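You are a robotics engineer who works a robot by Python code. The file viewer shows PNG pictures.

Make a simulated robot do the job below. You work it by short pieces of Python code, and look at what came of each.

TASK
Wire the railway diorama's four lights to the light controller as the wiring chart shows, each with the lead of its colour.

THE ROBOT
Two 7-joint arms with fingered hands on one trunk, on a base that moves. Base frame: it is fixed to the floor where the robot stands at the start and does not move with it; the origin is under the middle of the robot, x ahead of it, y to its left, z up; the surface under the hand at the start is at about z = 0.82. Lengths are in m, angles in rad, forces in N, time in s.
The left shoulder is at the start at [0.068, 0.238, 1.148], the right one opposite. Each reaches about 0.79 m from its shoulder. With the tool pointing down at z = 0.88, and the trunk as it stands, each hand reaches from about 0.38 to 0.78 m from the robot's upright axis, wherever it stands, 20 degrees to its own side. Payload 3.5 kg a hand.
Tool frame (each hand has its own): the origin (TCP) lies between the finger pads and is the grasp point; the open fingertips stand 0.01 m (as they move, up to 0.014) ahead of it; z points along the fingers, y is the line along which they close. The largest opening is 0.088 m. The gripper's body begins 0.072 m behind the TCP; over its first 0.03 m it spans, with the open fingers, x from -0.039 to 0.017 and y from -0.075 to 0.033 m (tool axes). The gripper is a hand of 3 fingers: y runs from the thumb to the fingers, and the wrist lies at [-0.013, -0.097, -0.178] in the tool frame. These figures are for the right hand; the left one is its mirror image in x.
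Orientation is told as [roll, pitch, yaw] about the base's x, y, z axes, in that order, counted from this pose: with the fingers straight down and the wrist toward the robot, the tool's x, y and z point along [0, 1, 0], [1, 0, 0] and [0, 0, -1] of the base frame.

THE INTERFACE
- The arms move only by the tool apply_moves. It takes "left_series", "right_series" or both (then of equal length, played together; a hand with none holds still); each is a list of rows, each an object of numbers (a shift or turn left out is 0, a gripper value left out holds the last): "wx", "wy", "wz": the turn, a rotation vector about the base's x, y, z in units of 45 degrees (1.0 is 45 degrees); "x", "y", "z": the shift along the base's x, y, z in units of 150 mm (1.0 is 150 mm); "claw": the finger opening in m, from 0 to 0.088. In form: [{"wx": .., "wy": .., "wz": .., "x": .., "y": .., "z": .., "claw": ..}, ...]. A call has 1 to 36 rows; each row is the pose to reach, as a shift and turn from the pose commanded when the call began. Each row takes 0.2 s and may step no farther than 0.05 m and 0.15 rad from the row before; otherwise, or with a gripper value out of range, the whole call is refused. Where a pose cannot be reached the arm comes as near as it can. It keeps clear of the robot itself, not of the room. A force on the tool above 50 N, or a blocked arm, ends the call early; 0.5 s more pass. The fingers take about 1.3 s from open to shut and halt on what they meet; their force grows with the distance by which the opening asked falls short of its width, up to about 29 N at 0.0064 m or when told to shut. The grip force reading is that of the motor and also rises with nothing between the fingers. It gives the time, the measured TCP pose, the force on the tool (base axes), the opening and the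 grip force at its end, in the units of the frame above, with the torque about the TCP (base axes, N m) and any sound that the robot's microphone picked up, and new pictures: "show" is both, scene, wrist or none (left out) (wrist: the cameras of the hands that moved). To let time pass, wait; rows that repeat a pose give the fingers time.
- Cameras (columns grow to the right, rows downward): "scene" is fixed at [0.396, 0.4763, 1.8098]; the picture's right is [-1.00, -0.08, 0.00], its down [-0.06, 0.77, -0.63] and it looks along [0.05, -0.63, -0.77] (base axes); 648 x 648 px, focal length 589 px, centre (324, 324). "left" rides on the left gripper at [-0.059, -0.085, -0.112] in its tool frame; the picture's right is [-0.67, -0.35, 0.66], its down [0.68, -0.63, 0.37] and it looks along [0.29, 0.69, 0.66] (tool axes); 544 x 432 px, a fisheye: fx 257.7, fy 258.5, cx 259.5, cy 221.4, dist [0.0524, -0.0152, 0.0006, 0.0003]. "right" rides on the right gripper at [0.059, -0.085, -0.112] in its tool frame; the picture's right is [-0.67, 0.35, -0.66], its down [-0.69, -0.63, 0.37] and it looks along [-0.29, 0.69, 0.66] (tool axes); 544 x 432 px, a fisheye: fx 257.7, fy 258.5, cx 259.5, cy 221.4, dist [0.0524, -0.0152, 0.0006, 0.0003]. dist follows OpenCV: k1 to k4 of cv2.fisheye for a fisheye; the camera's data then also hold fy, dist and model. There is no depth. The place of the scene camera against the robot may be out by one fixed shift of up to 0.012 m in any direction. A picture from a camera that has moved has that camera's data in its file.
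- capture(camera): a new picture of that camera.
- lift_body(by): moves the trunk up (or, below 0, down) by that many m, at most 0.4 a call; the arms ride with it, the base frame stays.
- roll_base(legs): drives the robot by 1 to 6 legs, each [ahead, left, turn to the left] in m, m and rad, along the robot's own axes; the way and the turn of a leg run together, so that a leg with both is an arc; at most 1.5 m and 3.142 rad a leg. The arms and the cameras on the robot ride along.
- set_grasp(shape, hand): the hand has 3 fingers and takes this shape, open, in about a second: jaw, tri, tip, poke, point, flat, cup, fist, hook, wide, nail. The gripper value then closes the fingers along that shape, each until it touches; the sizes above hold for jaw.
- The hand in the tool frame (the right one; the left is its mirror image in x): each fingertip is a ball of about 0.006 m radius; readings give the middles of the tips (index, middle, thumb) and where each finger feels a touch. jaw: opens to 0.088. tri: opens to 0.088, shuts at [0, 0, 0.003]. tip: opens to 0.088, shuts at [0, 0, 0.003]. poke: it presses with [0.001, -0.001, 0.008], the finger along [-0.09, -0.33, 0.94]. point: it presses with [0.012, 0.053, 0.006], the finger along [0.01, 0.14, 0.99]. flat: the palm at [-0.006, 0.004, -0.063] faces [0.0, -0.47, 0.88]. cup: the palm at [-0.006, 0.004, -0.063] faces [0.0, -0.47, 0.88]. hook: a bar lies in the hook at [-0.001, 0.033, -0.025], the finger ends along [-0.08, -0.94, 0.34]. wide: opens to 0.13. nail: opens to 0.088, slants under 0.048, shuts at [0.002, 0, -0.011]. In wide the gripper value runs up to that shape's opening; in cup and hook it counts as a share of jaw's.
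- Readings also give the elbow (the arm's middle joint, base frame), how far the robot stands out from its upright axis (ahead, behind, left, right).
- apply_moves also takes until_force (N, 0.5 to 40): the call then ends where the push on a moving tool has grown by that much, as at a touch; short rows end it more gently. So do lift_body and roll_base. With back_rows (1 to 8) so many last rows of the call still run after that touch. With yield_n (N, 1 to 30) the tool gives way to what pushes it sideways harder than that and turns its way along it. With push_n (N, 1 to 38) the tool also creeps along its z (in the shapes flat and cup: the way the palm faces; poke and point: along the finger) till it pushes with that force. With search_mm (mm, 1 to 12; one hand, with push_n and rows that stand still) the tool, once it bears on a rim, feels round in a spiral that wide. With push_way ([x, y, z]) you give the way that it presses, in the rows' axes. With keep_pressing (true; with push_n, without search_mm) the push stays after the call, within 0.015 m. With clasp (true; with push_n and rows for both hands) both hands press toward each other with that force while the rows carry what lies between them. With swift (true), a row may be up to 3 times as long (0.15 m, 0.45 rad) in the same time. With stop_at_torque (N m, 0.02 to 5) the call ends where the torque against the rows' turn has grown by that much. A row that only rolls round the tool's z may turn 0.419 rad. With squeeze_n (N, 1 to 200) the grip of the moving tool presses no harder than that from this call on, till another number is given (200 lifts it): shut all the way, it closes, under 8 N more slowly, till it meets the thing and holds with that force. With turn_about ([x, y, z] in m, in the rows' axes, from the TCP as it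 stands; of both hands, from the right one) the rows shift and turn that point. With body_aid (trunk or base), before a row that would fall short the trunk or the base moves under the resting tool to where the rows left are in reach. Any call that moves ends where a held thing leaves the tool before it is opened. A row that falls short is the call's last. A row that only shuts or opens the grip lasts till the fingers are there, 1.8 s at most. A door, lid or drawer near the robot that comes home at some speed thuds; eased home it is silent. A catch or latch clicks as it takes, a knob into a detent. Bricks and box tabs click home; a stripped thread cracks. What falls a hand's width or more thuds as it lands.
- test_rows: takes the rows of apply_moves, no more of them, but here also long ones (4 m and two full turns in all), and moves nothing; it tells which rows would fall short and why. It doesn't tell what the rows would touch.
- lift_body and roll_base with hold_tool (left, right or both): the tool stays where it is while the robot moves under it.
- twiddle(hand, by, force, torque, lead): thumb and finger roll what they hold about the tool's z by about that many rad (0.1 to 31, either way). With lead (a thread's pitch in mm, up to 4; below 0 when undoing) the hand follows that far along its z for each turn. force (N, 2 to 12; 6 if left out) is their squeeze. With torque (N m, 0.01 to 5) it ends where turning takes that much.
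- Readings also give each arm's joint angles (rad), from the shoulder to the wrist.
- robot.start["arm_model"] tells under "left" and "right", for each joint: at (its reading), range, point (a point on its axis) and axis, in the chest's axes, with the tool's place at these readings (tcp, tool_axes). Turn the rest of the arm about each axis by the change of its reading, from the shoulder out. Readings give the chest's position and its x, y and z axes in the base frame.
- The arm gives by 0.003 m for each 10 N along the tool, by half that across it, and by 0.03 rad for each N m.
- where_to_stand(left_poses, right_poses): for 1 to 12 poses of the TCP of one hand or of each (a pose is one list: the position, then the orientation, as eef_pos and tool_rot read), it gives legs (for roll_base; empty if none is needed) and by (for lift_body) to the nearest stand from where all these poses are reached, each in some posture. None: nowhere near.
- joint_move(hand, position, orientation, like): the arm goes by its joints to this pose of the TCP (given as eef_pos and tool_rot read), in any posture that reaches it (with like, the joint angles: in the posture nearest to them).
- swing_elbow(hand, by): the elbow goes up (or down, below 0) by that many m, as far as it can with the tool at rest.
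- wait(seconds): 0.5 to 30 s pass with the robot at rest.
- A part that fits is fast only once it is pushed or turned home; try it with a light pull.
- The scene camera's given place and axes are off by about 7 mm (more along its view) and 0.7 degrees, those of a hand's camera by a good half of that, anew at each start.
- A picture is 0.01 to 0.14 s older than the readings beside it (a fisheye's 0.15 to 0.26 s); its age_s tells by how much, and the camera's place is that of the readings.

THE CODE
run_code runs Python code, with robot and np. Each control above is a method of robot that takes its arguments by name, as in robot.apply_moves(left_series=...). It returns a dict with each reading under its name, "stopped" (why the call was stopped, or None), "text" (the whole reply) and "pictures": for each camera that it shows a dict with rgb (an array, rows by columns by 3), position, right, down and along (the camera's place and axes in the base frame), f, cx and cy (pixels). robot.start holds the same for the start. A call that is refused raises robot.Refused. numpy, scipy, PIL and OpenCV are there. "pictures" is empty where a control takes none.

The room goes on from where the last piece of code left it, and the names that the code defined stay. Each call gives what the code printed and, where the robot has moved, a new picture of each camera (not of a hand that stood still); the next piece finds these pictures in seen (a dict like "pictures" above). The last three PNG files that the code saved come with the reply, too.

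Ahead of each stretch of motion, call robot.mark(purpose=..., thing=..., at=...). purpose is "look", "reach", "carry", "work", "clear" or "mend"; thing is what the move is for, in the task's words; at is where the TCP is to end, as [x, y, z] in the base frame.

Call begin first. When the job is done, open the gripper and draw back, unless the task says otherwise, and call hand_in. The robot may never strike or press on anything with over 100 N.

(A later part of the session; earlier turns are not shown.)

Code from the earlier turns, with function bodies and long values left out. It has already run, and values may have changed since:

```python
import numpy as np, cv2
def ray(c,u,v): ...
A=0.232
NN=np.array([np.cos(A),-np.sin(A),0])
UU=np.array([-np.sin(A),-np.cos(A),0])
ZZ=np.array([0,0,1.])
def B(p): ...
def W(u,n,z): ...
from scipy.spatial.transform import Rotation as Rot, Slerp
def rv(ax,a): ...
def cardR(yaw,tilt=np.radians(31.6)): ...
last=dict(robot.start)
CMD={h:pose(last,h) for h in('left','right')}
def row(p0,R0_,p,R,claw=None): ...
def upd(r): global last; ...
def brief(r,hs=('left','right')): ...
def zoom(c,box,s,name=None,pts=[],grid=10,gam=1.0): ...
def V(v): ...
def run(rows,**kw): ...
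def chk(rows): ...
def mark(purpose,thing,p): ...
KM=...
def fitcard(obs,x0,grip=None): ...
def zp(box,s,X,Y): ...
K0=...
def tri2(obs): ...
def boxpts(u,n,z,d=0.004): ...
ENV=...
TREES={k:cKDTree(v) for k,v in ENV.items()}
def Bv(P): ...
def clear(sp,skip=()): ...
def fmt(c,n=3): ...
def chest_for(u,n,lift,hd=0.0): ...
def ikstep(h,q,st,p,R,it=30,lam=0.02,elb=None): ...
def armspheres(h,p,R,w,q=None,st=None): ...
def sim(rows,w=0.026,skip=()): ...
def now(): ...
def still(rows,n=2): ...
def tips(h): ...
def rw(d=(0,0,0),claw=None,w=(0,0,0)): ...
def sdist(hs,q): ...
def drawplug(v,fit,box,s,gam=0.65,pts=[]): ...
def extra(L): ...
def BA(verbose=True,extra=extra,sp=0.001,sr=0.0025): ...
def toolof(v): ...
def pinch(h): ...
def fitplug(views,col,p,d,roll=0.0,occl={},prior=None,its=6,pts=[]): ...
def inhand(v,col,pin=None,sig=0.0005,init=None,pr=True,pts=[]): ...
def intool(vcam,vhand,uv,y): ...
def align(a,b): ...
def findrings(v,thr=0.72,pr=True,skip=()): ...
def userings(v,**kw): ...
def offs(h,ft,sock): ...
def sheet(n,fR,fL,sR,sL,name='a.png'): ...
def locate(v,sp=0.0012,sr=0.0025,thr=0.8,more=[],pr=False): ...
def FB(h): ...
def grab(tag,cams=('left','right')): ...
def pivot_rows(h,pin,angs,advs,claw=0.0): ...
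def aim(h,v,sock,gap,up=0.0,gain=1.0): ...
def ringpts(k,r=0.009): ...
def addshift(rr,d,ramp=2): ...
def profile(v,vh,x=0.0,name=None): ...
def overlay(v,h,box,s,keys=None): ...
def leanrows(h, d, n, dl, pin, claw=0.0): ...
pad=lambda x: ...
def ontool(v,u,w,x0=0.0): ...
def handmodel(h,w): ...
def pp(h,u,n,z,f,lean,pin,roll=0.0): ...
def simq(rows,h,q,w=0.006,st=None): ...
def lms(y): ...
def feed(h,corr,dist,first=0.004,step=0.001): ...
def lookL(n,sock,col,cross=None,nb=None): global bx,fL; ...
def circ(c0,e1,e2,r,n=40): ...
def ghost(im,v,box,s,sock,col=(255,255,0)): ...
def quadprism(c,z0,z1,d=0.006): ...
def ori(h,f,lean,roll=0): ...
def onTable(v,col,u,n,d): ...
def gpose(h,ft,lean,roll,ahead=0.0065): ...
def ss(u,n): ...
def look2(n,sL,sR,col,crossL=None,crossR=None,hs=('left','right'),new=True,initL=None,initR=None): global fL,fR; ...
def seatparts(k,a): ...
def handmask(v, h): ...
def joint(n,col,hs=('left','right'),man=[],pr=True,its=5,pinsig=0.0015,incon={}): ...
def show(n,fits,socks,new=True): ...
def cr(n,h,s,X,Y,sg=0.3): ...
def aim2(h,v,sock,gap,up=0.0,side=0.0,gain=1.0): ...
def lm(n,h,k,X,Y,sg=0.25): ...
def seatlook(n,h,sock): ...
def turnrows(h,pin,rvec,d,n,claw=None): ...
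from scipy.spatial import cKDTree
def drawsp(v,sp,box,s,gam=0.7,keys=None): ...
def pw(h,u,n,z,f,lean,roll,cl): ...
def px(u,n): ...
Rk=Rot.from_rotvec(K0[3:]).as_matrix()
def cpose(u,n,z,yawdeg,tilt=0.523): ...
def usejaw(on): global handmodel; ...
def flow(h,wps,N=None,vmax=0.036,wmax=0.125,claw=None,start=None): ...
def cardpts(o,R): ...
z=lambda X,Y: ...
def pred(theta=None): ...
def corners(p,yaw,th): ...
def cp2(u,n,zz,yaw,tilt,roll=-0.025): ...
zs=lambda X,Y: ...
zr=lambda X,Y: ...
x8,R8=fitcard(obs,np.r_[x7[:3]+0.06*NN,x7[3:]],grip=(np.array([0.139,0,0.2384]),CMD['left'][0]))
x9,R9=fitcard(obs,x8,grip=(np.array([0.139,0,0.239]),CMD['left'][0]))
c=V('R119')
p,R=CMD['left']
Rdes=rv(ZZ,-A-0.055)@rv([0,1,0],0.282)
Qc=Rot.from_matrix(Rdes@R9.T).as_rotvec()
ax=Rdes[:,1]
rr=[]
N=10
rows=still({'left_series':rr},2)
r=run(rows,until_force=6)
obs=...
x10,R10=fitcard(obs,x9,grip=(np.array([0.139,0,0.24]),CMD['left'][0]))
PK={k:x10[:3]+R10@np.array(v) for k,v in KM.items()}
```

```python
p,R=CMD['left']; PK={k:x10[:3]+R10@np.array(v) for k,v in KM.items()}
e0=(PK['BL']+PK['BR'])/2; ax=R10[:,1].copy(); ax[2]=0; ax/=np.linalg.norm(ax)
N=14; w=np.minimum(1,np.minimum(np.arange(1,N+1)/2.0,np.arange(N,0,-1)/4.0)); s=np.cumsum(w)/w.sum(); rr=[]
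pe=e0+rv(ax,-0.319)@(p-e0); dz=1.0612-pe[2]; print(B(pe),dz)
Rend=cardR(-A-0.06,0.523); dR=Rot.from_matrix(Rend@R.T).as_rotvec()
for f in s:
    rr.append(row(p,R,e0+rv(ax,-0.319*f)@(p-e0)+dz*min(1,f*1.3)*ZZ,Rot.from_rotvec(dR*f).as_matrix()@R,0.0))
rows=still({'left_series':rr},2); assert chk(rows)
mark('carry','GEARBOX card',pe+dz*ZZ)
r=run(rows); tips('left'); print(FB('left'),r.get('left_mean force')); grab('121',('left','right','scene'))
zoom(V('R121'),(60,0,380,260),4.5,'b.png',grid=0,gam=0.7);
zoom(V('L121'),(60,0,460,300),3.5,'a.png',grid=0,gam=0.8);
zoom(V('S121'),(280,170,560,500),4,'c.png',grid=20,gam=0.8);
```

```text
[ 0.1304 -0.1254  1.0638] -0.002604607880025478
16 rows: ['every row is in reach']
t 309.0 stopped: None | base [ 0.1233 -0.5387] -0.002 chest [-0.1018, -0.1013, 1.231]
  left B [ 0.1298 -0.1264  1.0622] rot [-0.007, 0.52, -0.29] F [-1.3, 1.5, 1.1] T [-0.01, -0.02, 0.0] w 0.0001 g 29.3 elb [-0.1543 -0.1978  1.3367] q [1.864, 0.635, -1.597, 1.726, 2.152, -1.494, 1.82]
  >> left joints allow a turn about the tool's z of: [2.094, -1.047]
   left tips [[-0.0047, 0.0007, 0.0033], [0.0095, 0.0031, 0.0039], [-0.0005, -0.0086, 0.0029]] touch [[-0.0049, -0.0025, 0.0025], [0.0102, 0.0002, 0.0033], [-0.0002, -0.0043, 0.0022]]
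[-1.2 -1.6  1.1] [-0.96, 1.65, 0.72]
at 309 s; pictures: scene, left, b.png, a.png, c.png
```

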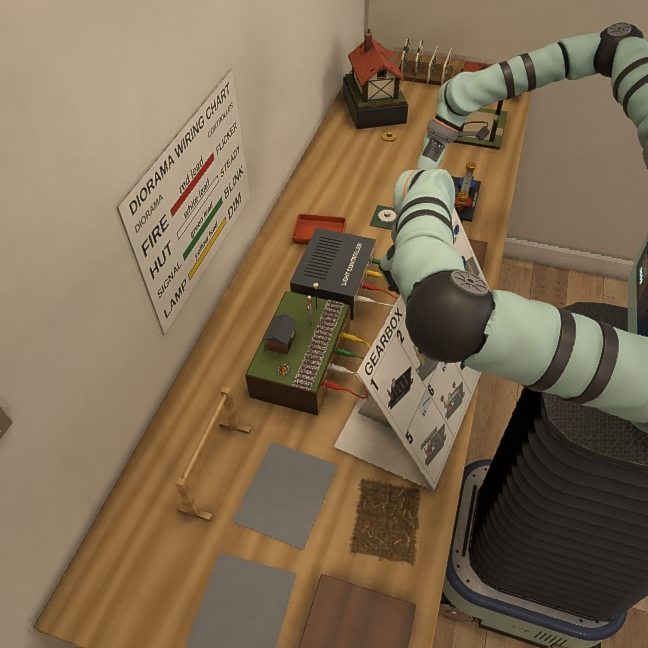

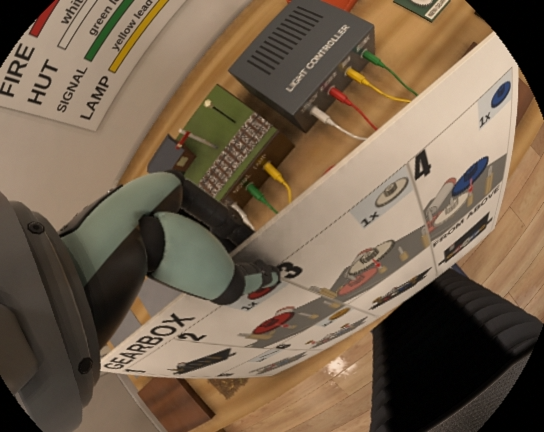

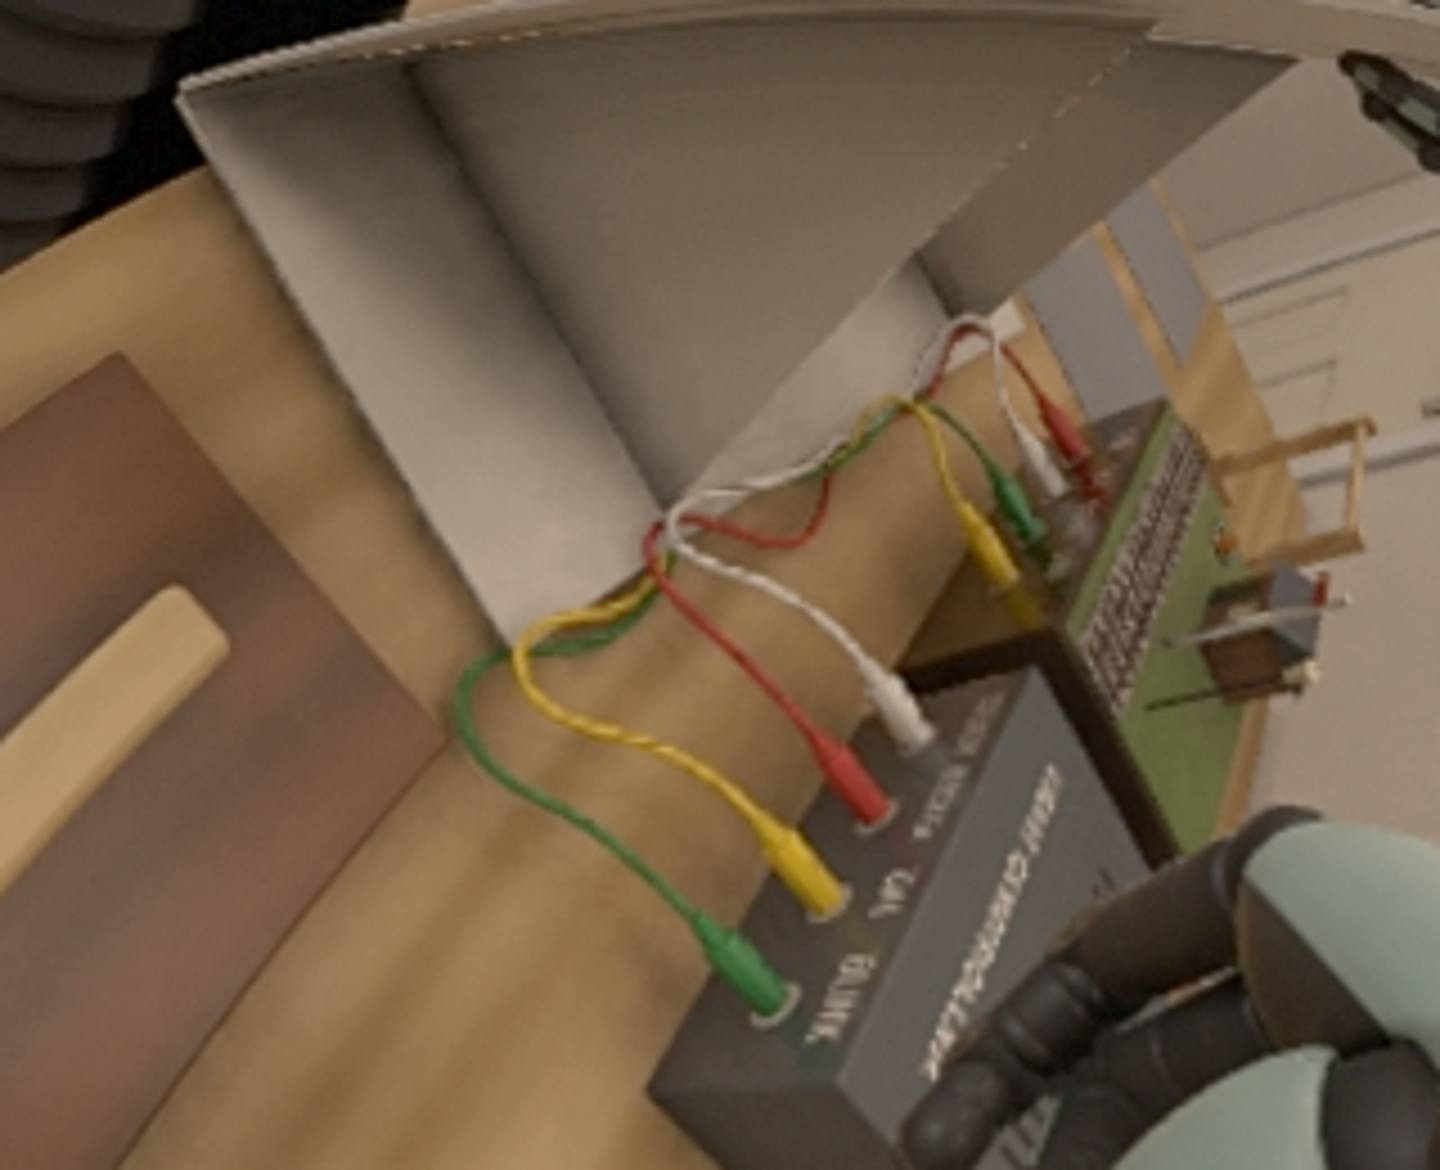

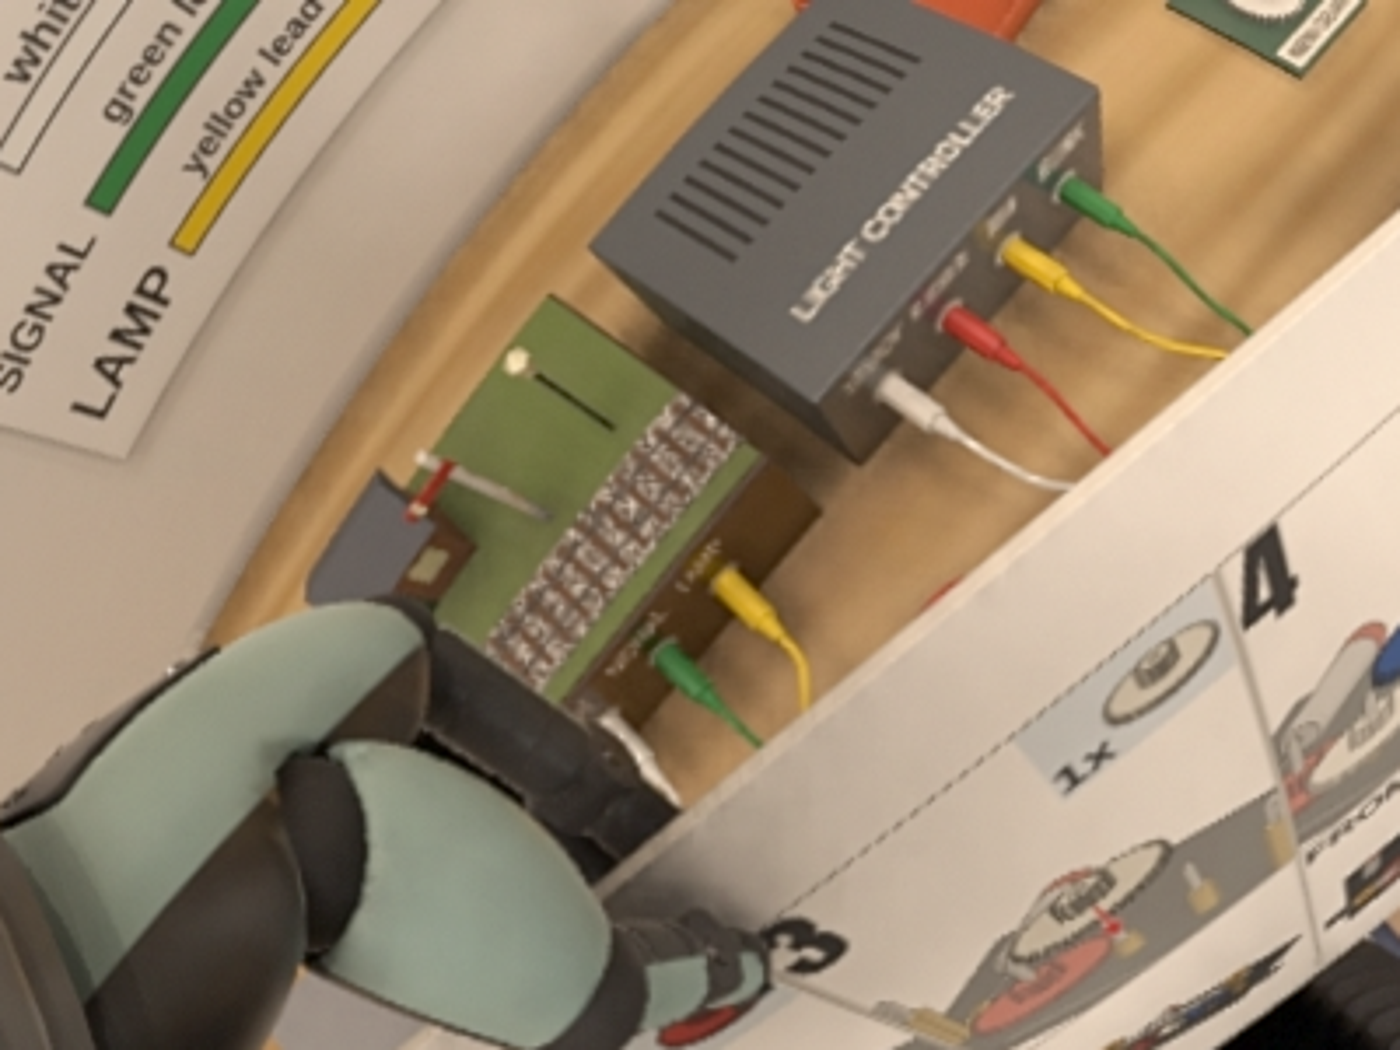

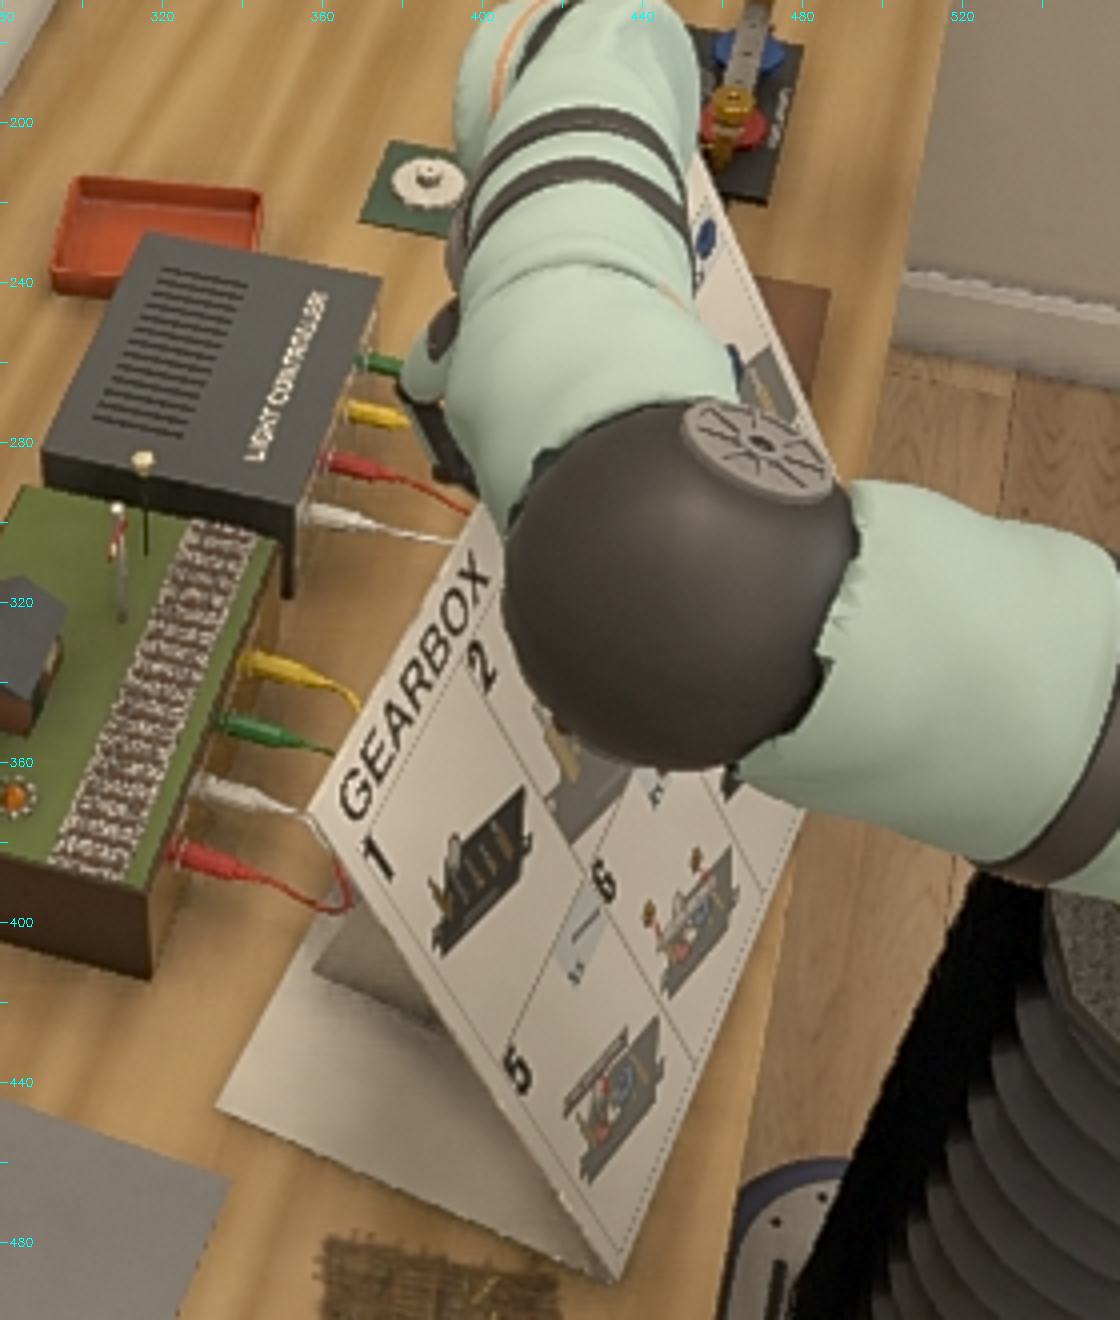

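```python
obs=[('S121','BL',*zs(216,1104)),('S121','FL',*zs(617,1285)),('S121','TL',*zs(309,808)),('R121','BR',*zr(516,652)),('R121','FR',*zr(179,93)),('R121','BL',*zr(1024,329)),('L121','TL',101,370)]
x11,R11=fitcard(obs,np.r_[x10[:3]-0.06*ZZ,Rot.from_matrix(rv(ZZ,-A-0.14)).as_rotvec()],grip=(np.array([0.139,0,0.24]),CMD['left'][0]))
def setcard(o,R):
    g=[]; ys=np.linspace(-0.21,0.21,141)
    for t in np.linspace(0,1,101): g+=[o+R@np.array([0.15*t,y,0.002+0.261*t]) for y in ys]
    ENV['card']=Bv(np.array(g)); TREES['card']=cKDTree(ENV['card'])
setcard(x11[:3],R11)
# the robot's own column
bu,bn=0.1233,-0.5387; g=[]
for zz in np.arange(0.7,1.04,0.01):
    for a in np.linspace(0,np.pi/2,12): g.append([bu+0.14+0.06*np.cos(a),bn+0.14+0.06*np.sin(a),zz])
    for t in np.arange(-0.14,0.14,0.01): g+=[[bu+t,bn+0.2,zz],[bu+0.2,bn+t,zz]]
ENV['col']=np.array(g); TREES['col']=cKDTree(ENV['col'])
ENV['press']=np.vstack([boxpts((0.378,0.56),(-0.24,-0.10),(0.82,0.842)),boxpts((0.41,0.53),(-0.185,-0.155),(0.84,0.868))]); TREES['press']=cKDTree(ENV['press'])
nrm=R11@np.array([-0.261,0,0.15]); nrm/=np.linalg.norm(nrm)   # outward normal of the panel
def panel(y,zc): return x11[:3]+R11@np.array([0.15*(zc-0.002)/0.261,y,zc])
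C=panel(-0.16,0.035); print('contact',B(C))
for f in(0.9,0.7,0.5):
  for lean in(0.3,0.5,0.7):
    for roll in(0,-0.25,-0.5):
        R=ori('right',f,lean,roll); m=handmodel('right',0.004)['fing']; d=(m[:,:3]@R.T)@nrm-m[:,3]; i=d.argmin()
        p=C-R@m[i,:3]+nrm*m[i,3]
        q,ep,er,el=ikstep('right',last['right_joint angles'],last,p,R,60)
        c=[x for x in clear(armspheres('right',p,R,0.004,q,last)) if x[1:]!=('fing','card')]
        sp=armspheres('right',p,R,0.004)['fing']
        print(f,lean,roll,'touch',np.round(m[i,:3]*1000),'low %.3f'%(sp[:,2]-sp[:,3]).min(),'q',np.round(q,1),'%.3f'%ep,fmt(c,3))
```

```text
res [ 0.6  0.3 -0.7 -0.5  1.5  4.  -0.9  1.1 -3.2  0.5 -0.7 -0.1 -5.1 -0.6 -0.8  0.8 -0.3] rpy [-0.0183 -0.0078 -0.1522]
FL [-0.0954 -0.2328  0.8187]
FR [ 0.3197 -0.2965  0.8264]
BL [-0.0666 -0.045   0.8212]
BR [ 0.3485 -0.1087  0.8289]
TL [-0.0777 -0.0858  1.0808]
TR [ 0.3374 -0.1496  1.0885]
contact [ 0.2725 -0.2704  0.8586]
0.9 0.3 0 touch [  1. -28. -13.] low 0.853 q [ 0.5  1.1 -1.3  2.4  0.6 -0.9  0.3] 0.000 cam/col -16 wrist/col -11 l6/col -3
0.9 0.3 -0.25 touch [  1. -28. -13.] low 0.854 q [ 0.2  1.1 -1.   2.3  0.6 -0.5 -0. ] 0.000 cam/col 2 flange/col 8 wrist/col 14
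0.9 0.3 -0.5 touch [  1. -28. -13.] low 0.854 q [ 0.3  1.2 -1.2  2.2  1.8  0.1 -1.5] 0.000 cam/col 15 flange/col 17 palm/col 25
0.9 0.5 0 touch [  1. -28. -13.] low 0.853 q [ 0.3  1.  -1.2  2.4  0.3 -1.   0.3] 0.000 l6/col -27 cam/col -16 flange/col -13
0.9 0.5 -0.25 touch [  1. -28. -13.] low 0.854 q [ 0.   1.  -0.9  2.4  0.3 -0.5 -0.1] 0.000 flange/col -7 cam/col -7 l6/col -6
0.9 0.5 -0.5 touch [  1. -28. -13.] low 0.854 q [ 0.6  1.2 -1.7  2.3  1.7  0.6 -1.7] 0.000 flange/col -1 cam/col 2 palm/col 9
0.9 0.7 0 touch [  1. -28. -13.] low 0.853 q [ 0.1  1.  -1.1  2.4  0.  -1.   0.2] 0.000 l6/col -42 cam/col -15 wrist/col -10
0.9 0.7 -0.25 touch [  1. -28. -13.] low 0.854 q [-0.2  0.9 -0.8  2.3  0.1 -0.5 -0.2] 0.000 l6/col -24 cam/col -14 wrist/col -11
0.9 0.7 -0.5 touch [  1. -28. -13.] low 0.854 q [ 0.6  1.2 -1.8  2.3  1.6  0.9 -2. ] 0.000 flange/col -12 cam/col -10 l6/col -8
0.7 0.3 0 touch [  3.   8. -10.] low 0.856 q [ 0.4  1.1 -1.2  2.5  0.4 -1.1  0.7] 0.000 cam/col -16 l6/col -9 wrist/col -7
0.7 0.3 -0.25 touch [  3.   8. -10.] low 0.848 q [-0.1  1.1 -0.8  2.4  0.3 -0.6  0.3] 0.000 cam/col -2 flange/col 2 l6/col 9
0.7 0.3 -0.5 touch [  1. -28. -13.] low 0.854 q [ 0.8  1.2 -1.9  2.3  1.8  0.9 -1.7] 0.000 cam/col -14 flange/col -4 l6/col 1
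0.7 0.5 0 touch [  3.   8. -10.] low 0.856 q [ 0.2  1.  -1.2  2.5  0.2 -1.2  0.6] 0.000 l6/col -33 cam/col -13 flange/col -11
0.7 0.5 -0.25 touch [  3.   8. -10.] low 0.848 q [-0.2  0.9 -0.8  2.4 -0.  -0.7  0.3] 0.000 cam/col -13 l6/col -13 flange/col -11
0.7 0.5 -0.5 touch [  1. -28. -13.] low 0.854 q [ 0.7  1.1 -1.8  2.3  1.8  1.1 -2. ] 0.000 l6/col -21 flange/col -9 wrist/col -6
0.7 0.7 0 touch [  3.   8. -10.] low 0.856 q [ 0.1  1.  -1.1  2.5 -0.1 -1.2  0.6] 0.000 l6/col -44 palm/col -16 flange/col -12
0.7 0.7 -0.25 touch [  3.   8. -10.] low 0.848 q [-0.4  0.8 -0.7  2.4 -0.4 -0.6  0.3] 0.000 l6/col -30 palm/col -16 cam/col -13
0.7 0.7 -0.5 touch [  1. -28. -13.] low 0.854 q [-0.5  0.5 -0.6  2.3 -0.1 -0.2 -0.3] 0.000 l6/col -37 palm/col -17 wrist/col -10
0.5 0.3 0 touch [  4.  23. -17.] low 0.849 q [ 0.2  1.1 -1.2  2.5  0.3 -1.4  1. ] 0.000 l6/col -33 flange/col -10 wrist/col -9
0.5 0.3 -0.25 touch [  4.  23. -17.] low 0.838 q [-0.2  0.9 -0.8  2.4 -0.1 -0.8  0.7] 0.000 l6/col -16 flange/col -11 wrist/col -8
0.5 0.3 -0.5 touch [  3.   8. -10.] low 0.839 q [ 0.5  1.1 -1.8  2.3  1.7  1.3 -1.9] 0.000 l6/col -14 flange/col -11 palm/col -5
0.5 0.5 0 touch [  4.  23. -17.] low 0.850 q [ 0.2  0.9 -1.2  2.5  0.1 -1.6  1. ] 0.000 l6/col -34 palm/col -13 wrist/col -11
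0.5 0.5 -0.25 touch [  3.   8. -10.] low 0.848 q [-0.2  0.8 -0.9  2.4 -0.3 -1.1  0.8] 0.000 l6/col -41 palm/col -18 flange/col -13
0.5 0.5 -0.5 touch [  3.   8. -10.] low 0.839 q [-0.6  0.5 -0.5  2.3 -0.3 -0.3  0.1] 0.000 l6/col -35 palm/col -19 flange/col -9
0.5 0.7 0 touch [  4.  23. -17.] low 0.851 q [ 0.1  0.8 -1.2  2.4 -0.1 -1.7  0.9] 0.000 palm/col -25 fore/col -16 l6/col -14
0.5 0.7 -0.25 touch [  3.   8. -10.] low 0.848 q [-0.2  0.8 -1.   2.4 -0.6 -1.2  0.8] 0.000 l6/col -22 palm/col -21 fore/col -14
0.5 0.7 -0.5 touch [  3.   8. -10.] low 0.839 q [-0.7  0.2 -0.5  2.2 -0.9 -0.1  0.3] 0.000 l6/col -37 fore/col -31 palm/col -21
at 309 s; pictures: none, as the robot has not moved
```

```python
def setcol(bu,bn):
    g=[]
    for zz in np.arange(0.7,1.04,0.01):
        for a in np.linspace(0,np.pi/2,12): g.append([bu+0.14+0.06*np.cos(a),bn+0.14+0.06*np.sin(a),zz])
        for t in np.arange(-0.14,0.14,0.01): g+=[[bu+t,bn+0.2,zz],[bu+0.2,bn+t,zz]]
    ENV['col']=np.array(g); TREES['col']=cKDTree(ENV['col'])
setcol(0.1233,-0.67); st3=chest_for(0.1233,-0.67,0.08)
for f in(1.0,0.85,0.7,0.55):
  for lean in(0.3,0.5):
    for roll in(0.1,-0.1,-0.25):
        R=ori('right',f,lean,roll); m=handmodel('right',0.004)['fing']; d=(m[:,:3]@R.T)@nrm-m[:,3]; i=d.argmin()
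        p=C-R@m[i,:3]+nrm*m[i,3]
        q,ep,er,el=ikstep('right',last['right_joint angles'],st3,p,R,60)
        c=[x for x in clear(armspheres('right',p,R,0.004,q,st3)) if x[1:]!=('fing','card')]
        sp=armspheres('right',p,R,0.004)['fing']
        print(f,lean,roll,'touch',np.round(m[i,:3]*1000),'low %.3f'%(sp[:,2]-sp[:,3]).min(),'q',np.round(q,1),'%.3f'%ep,fmt(c,3))
```

```text
1.0 0.3 0.1 touch [  1. -28. -13.] low 0.850 q [ 1.   1.  -1.5  2.   1.1 -0.7 -0.1] 0.000 palm/card 27 flange/card 33 l6/card 51
1.0 0.3 -0.1 touch [  1. -28. -13.] low 0.854 q [ 1.   1.1 -1.5  2.   1.3 -0.4 -0.4] 0.000 flange/card 27 palm/card 29 l6/card 44
1.0 0.3 -0.25 touch [  1. -28. -13.] low 0.854 q [ 0.9  1.1 -1.4  1.9  1.8 -0.2 -1. ] 0.000 flange/card 22 palm/card 28 l6/card 40
1.0 0.5 0.1 touch [  1. -28. -13.] low 0.850 q [ 0.8  1.  -1.3  2.1  0.8 -0.7 -0.1] 0.000 palm/card 34 flange/card 50 palm/table 66
1.0 0.5 -0.1 touch [  1. -28. -13.] low 0.854 q [ 0.7  1.1 -1.2  2.   0.8 -0.5 -0.3] 0.000 palm/card 37 flange/card 43 l6/card 62
1.0 0.5 -0.25 touch [  1. -28. -13.] low 0.854 q [ 0.6  1.1 -1.1  2.   1.1 -0.3 -0.6] 0.000 palm/card 38 flange/card 39 l6/card 58
0.85 0.3 0.1 touch [  3.   8. -10.] low 0.856 q [ 0.9  1.1 -1.4  2.1  1.  -0.7  0.2] 0.000 palm/card 20 flange/card 41 l6/card 60
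0.85 0.3 -0.1 touch [  1. -28. -13.] low 0.854 q [ 0.8  1.  -1.3  2.   0.9 -0.6  0.1] 0.000 palm/card 22 flange/card 36 l6/card 54
0.85 0.3 -0.25 touch [  1. -28. -13.] low 0.854 q [ 0.7  1.1 -1.2  2.   0.9 -0.4 -0.1] 0.000 palm/card 25 flange/card 34 l6/card 53
0.85 0.5 0.1 touch [  3.   8. -10.] low 0.856 q [ 0.7  1.1 -1.2  2.1  0.7 -0.9  0.2] 0.000 palm/card 28 flange/card 58 wrist/col 63
0.85 0.5 -0.1 touch [  1. -28. -13.] low 0.854 q [ 0.6  1.  -1.1  2.1  0.6 -0.7  0.2] 0.000 palm/card 30 flange/card 53 wrist/col 59
0.85 0.5 -0.25 touch [  1. -28. -13.] low 0.854 q [ 0.4  1.  -0.9  2.1  0.6 -0.5 -0. ] 0.000 palm/card 32 flange/card 50 cam/col 63
0.7 0.3 0.1 touch [  3.   8. -10.] low 0.856 q [ 0.9  1.1 -1.3  2.1  0.8 -1.   0.6] 0.000 palm/card 18 flange/card 51 cam/col 60
0.7 0.3 -0.1 touch [  3.   8. -10.] low 0.853 q [ 0.6  1.1 -1.1  2.1  0.6 -0.7  0.4] 0.000 palm/card 21 flange/card 55 cam/col 59
0.7 0.3 -0.25 touch [  3.   8. -10.] low 0.848 q [ 0.4  1.  -0.9  2.1  0.6 -0.5  0.2] 0.000 palm/card 23 flange/card 59 cam/col 60
0.7 0.5 0.1 touch [  3.   8. -10.] low 0.856 q [ 0.7  1.  -1.2  2.2  0.6 -1.1  0.6] 0.000 palm/card 25 wrist/col 41 cam/col 43
0.7 0.5 -0.1 touch [  3.   8. -10.] low 0.853 q [ 0.4  1.  -1.   2.2  0.4 -0.9  0.5] 0.000 palm/card 29 wrist/col 40 cam/col 43
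0.7 0.5 -0.25 touch [  3.   8. -10.] low 0.848 q [ 0.2  0.9 -0.8  2.1  0.3 -0.7  0.3] 0.000 palm/card 30 wrist/col 43 cam/col 43
0.55 0.3 0.1 touch [-12.  28. -35.] low 0.830 q [ 0.7  1.  -1.2  2.1  0.6 -1.2  0.9] 0.000 palm/card 19 cam/col 28 wrist/col 40
0.55 0.3 -0.1 touch [  4.  23. -17.] low 0.845 q [ 0.5  1.  -1.   2.2  0.5 -0.9  0.8] 0.000 palm/card 22 cam/col 34 wrist/col 45
0.55 0.3 -0.25 touch [  3.   8. -10.] low 0.848 q [ 0.3  0.9 -0.8  2.1  0.4 -0.8  0.6] 0.000 palm/card 24 cam/col 33 wrist/col 41
0.55 0.5 0.1 touch [  4.  23. -17.] low 0.852 q [ 0.7  1.  -1.2  2.2  0.5 -1.4  0.9] 0.000 wrist/col 23 palm/card 24 cam/col 26
0.55 0.5 -0.1 touch [  4.  23. -17.] low 0.846 q [ 0.4  0.9 -1.   2.2  0.3 -1.1  0.7] 0.000 wrist/col 15 cam/col 21 palm/card 27
0.55 0.5 -0.25 touch [  3.   8. -10.] low 0.848 q [ 0.2  0.8 -0.8  2.2  0.1 -0.9  0.6] 0.000 wrist/col 10 cam/col 20 l6/col 28
at 309 s; pictures: none, as the robot has not moved
```

```python
p,R=CMD['left']; up=-R[:,2]
mark('clear','GEARBOX card',p+0.05*up+0.045*ZZ)
rr=[rw((0,0,0),0.012),rw((0,0,0),0.026),rw(up*0.004,0.038),rw(up*0.015,0.042),rw(up*0.032+0.002*ZZ,0.042),rw(up*0.044+0.015*ZZ,0.042),rw(up*0.05+0.033*ZZ,0.042),rw(up*0.05+0.045*ZZ,0.042)]
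r=run({'left_series':rr}); tips('left'); now(); grab('122',('left','right','scene'))
zoom(V('R122'),(60,0,380,260),4.5,'b.png',grid=0,gam=0.7);
zoom(V('L122'),(0,0,544,432),2.7,'a.png',grid=0,gam=0.8);
zoom(V('S122'),(280,170,560,500),4,'c.png',grid=20,gam=0.8);
```

```text
t 312.4 stopped: None | base [ 0.1233 -0.5387] -0.002 chest [-0.1014, -0.1017, 1.231]
  left B [ 0.1323 -0.1018  1.1494] rot [-0.007, 0.52, -0.29] F [-0.1, -0.1, 0.2] T [0.04, 0.0, 0.01] w 0.0392 g 0.0 elb [-0.1486 -0.2119  1.3795] q [2.0, 0.656, -1.545, 1.562, 2.396, -1.663, 1.726]
  >> left joints allow a turn about the tool's z of: [1.745, -0.873]
   left tips [[-0.0042, 0.0256, 0.0047], [0.0096, 0.027, 0.0045], [-0.0005, -0.0266, 0.0037]] touch None
left fing/card 55 palm/card 109 flange/card 169
right fing/ctl 130 fing/card 138 palm/card 139
at 312 s; pictures: scene, left, b.png, a.png, c.png
```

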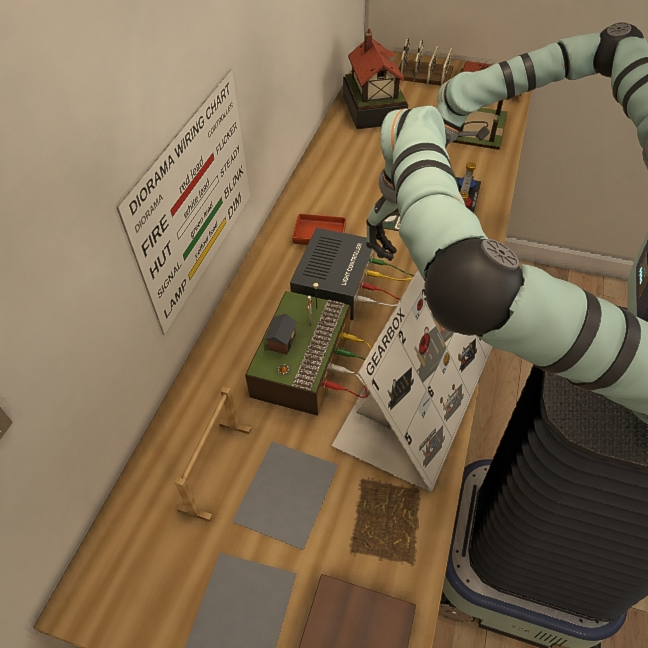

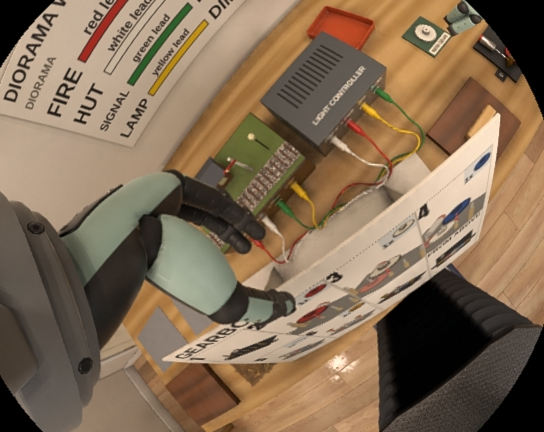

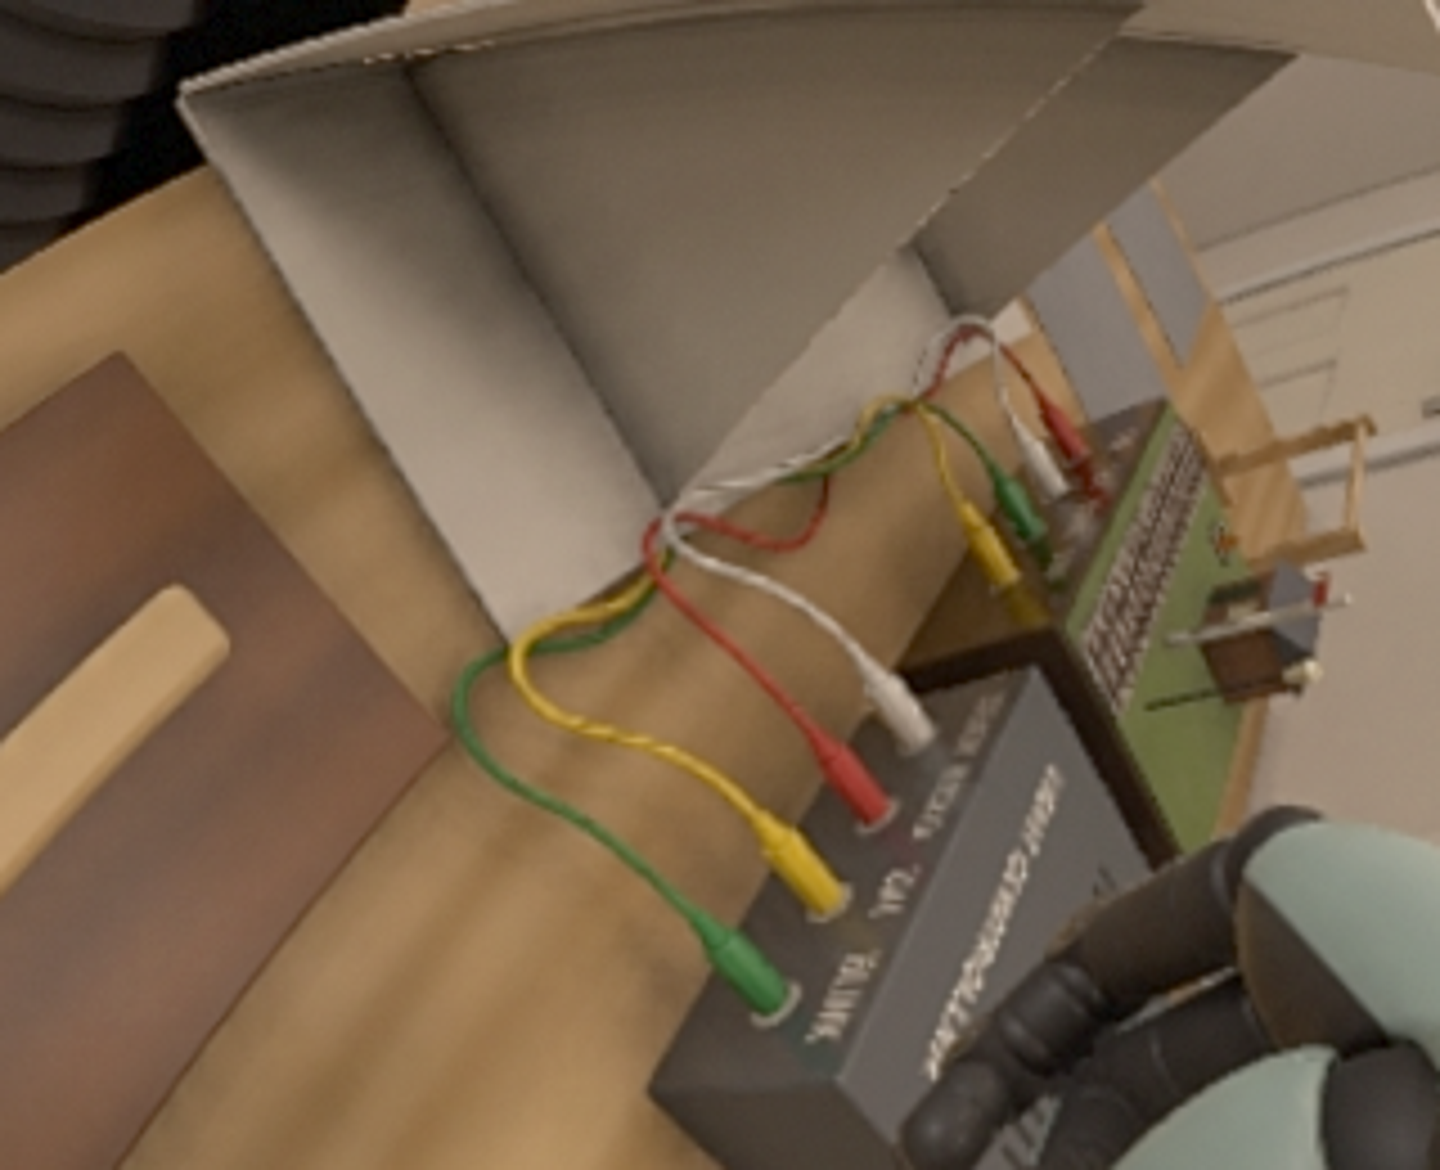

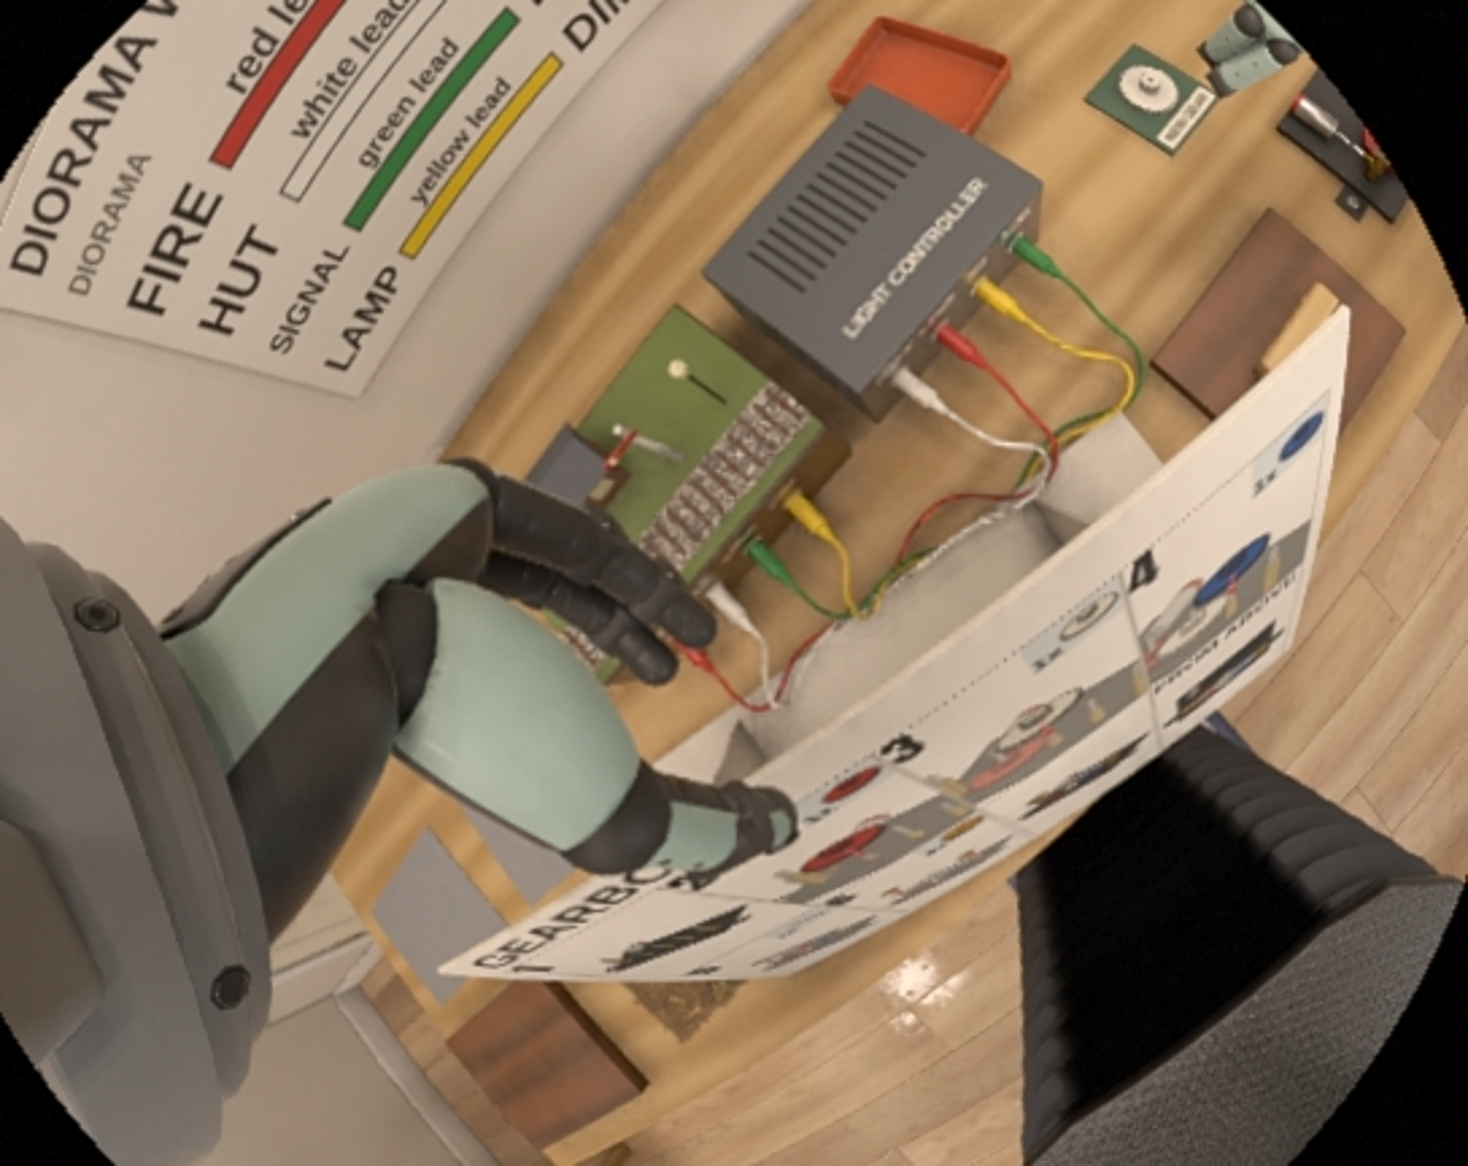

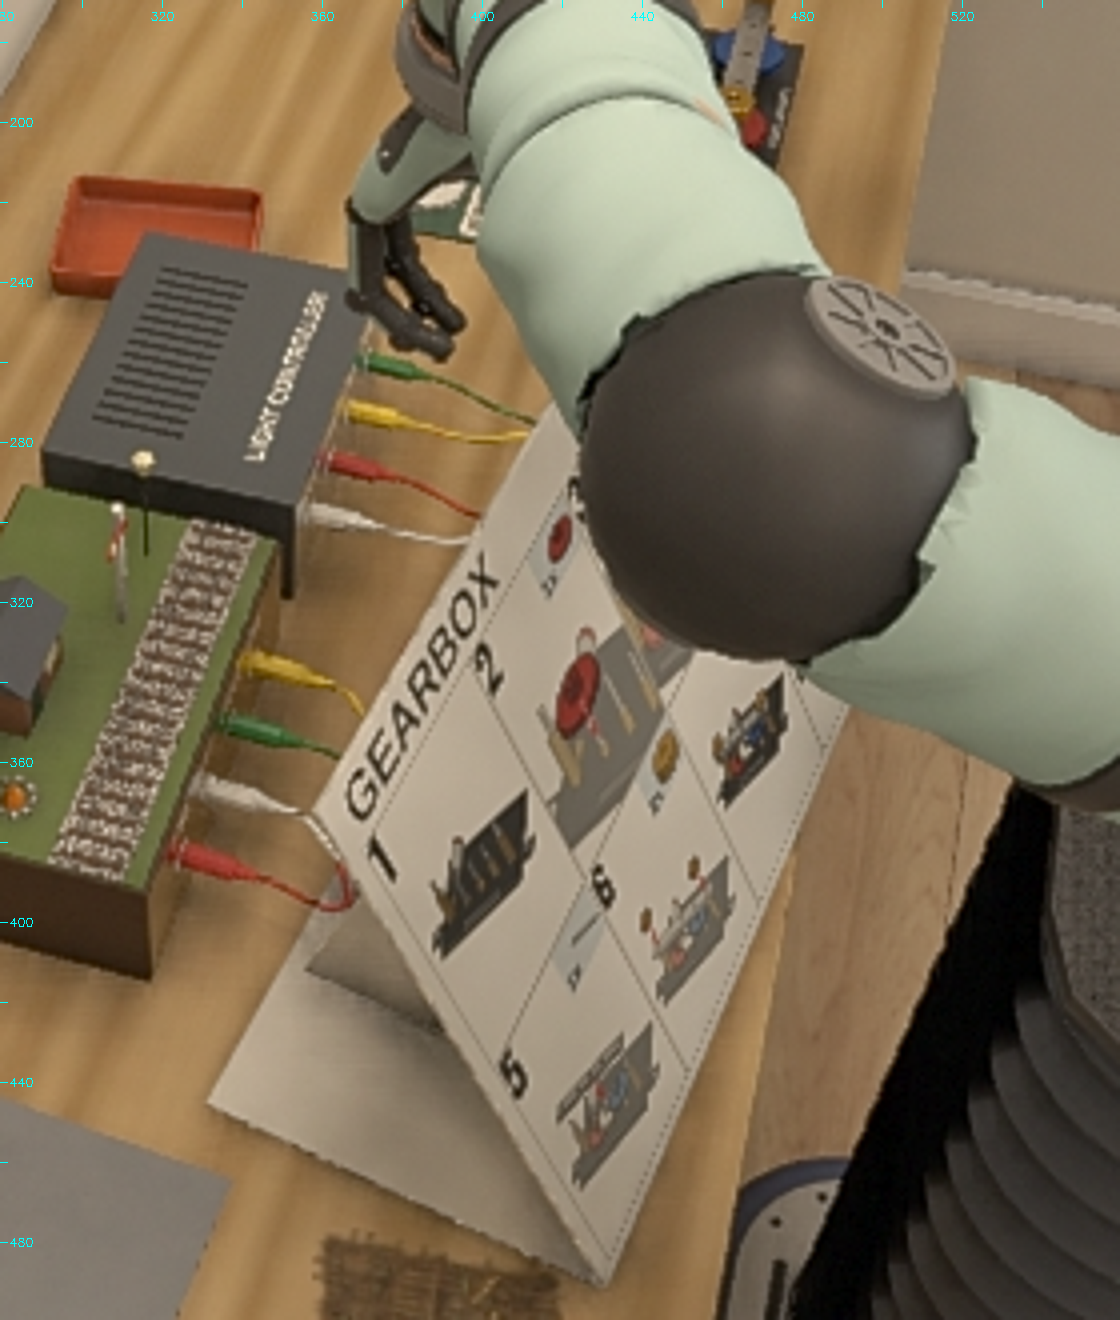

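```python
zl=lambda X,Y:zp((0,0),2.7,X,Y)
obs=[('S122','BL',*zs(208,1101)),('S122','FL',*zs(607,1286)),('S122','TL',*zs(314,806)),('L122','TR',*zl(1346,305)),('L122','TL',*zl(439,971)),('L122','BR',*zl(1121,412)),('L122','FR',*zl(1290,652)),('R122','BL',*zr(1029,331)),('R122','FR',*zr(179,93))]
x12,R12=fitcard(obs,x11)
def disp(x,R):
    for nm,v in(('plate centre',[0.095,0,0]),('COM',[0.09,0,0.085]),('front mid',[0,0,0]),('panel centre',[0.075,0,0.13]),('top mid',[0.15,0,0.263])):
        d=x[:3]+R@np.array(v)-(K0[:3]+Rk@np.array(v)); print('  %-13s'%nm,np.round([d@UU*1000,d@NN*1000,d[2]*1000],1),'%.1f mm'%(np.linalg.norm(d)*1000))
    print('  corners',{k:round(np.linalg.norm(x[:3]+R@np.array(v)-(K0[:3]+Rk@np.array(v)))*1000) for k,v in KM.items()},'turn %.1f deg'%np.degrees(Rot.from_matrix(R@Rk.T).magnitude()))
disp(x12,R12)
```

```text
res [ 0.4  0.7 -0.4  0.5 -0.2  0.4  0.3  0.2 -0.5 -0.7 -0.1 -0.2 -0.4 -1.4  1.4 -1.1 -1.3 -0.6] rpy [ 0.0073 -0.0098 -0.1665]
FL [-0.1018 -0.2294  0.8249]
FR [ 0.3124 -0.299   0.8218]
BL [-0.0703 -0.0421  0.8278]
BR [ 0.3439 -0.1117  0.8247]
TL [-0.0754 -0.0844  1.0874]
TR [ 0.3388 -0.154   1.0843]
  plate centre  [-18.2 -64.4  -0.5] 66.9 mm
  COM           [-18.5 -65.3  -0.6] 67.9 mm
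  front mid     [-27.1 -63.3  -1.5] 68.9 mm
  panel centre  [-19.8 -65.6  -0.7] 68.5 mm
  top mid       [-12.5 -67.9   0. ] 69.0 mm
  corners {'FL': 50, 'FR': 88, 'BL': 46, 'BR': 86, 'TL': 49, 'TR': 89} turn 5.4 deg
at 312 s; pictures: none, as the robot has not moved
```

```python
setcard(x12[:3],R12); nrm=R12@np.array([-0.261,0,0.15]); nrm/=np.linalg.norm(nrm)
C=x12[:3]+R12@np.array([0.15*0.028/0.261,-0.115,0.03]); print('contact',B(C))
RP=ori('right',0.84,0.4,0.03); m=handmodel('right',0.005)['fing']; d=(m[:,:3]@RP.T)@nrm-m[:,3]; i=d.argmin(); PP=C-RP@m[i,:3]+nrm*m[i,3]; print(np.round(m[i]*1000),B(PP))
sp=armspheres('right',PP,RP,0.005)['fing']; print('lowest',(sp[:,2]-sp[:,3]).min())
mark('reach','GEARBOX card',PP)
r=upd(robot.roll_base(legs=[[-0.135,-0.02,0.0]])); brief(r)
bb=B(list(r['robot x, y, heading'][:2])+[0]); setcol(bb[0],bb[1]); now()
wr=[(W(0.42,-0.275,0.955),ori('right',0.88,0.34,0.08)),(W(0.315,-0.305,0.885),ori('right',0.85,0.39,0.04)),(PP-0.018*NN-0.003*UU,RP)]
rows={'right_series':flow('right',wr,vmax=0.026,claw=0.005)}; chk(rows); sim(rows,0.008); grab('123',('left','right','scene'))
```

```text
contact [ 0.2216 -0.2677  0.8507]
[  3.   8. -10.   6.] [ 0.2308 -0.2686  0.8459]
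lowest 0.8476380099706314
t 314.3 stopped: None | base [ 0.145  -0.6656] 0.0 chest [-0.238, -0.0896, 1.2311]
  left B [ 0.1521 -0.2381  1.1499] rot [-0.007, 0.52, -0.294] F [0.5, 0.5, 0.2] T [-0.03, -0.01, 0.0] w 0.0392 g 0.1 elb [-0.126  -0.3457  1.3797] q [1.998, 0.656, -1.545, 1.56, 2.396, -1.663, 1.723]
  right B [ 0.5139 -0.1961  0.9916] rot [-0.302, 0.098, 1.176] F [0.5, -0.4, 0.0] T [0.04, 0.02, -0.03] w 0.0141 g 0.2 elb [ 0.661  -0.5156  1.2594] q [1.042, 1.548, -1.232, 1.71, 2.353, -0.908, -1.15]
left fing/card 92 palm/card 115 flange/card 189
right fing/press 126 fing/gearbox 130 fing/card 131
right 16 rows, max step 0.026273438402289136 0.016640183103561735 max turn 0.1447162529339377
16 rows: ['every row is in reach']
right q [ 0.76  0.86 -1.28  2.06  0.68 -0.96  0.37] err 0.0000 elb [ 0.57  -0.447  1.081] path fing/card 16 end fing/card 16 cam/col 33 wrist/col 39
at 314 s; pictures: scene, right, left
```

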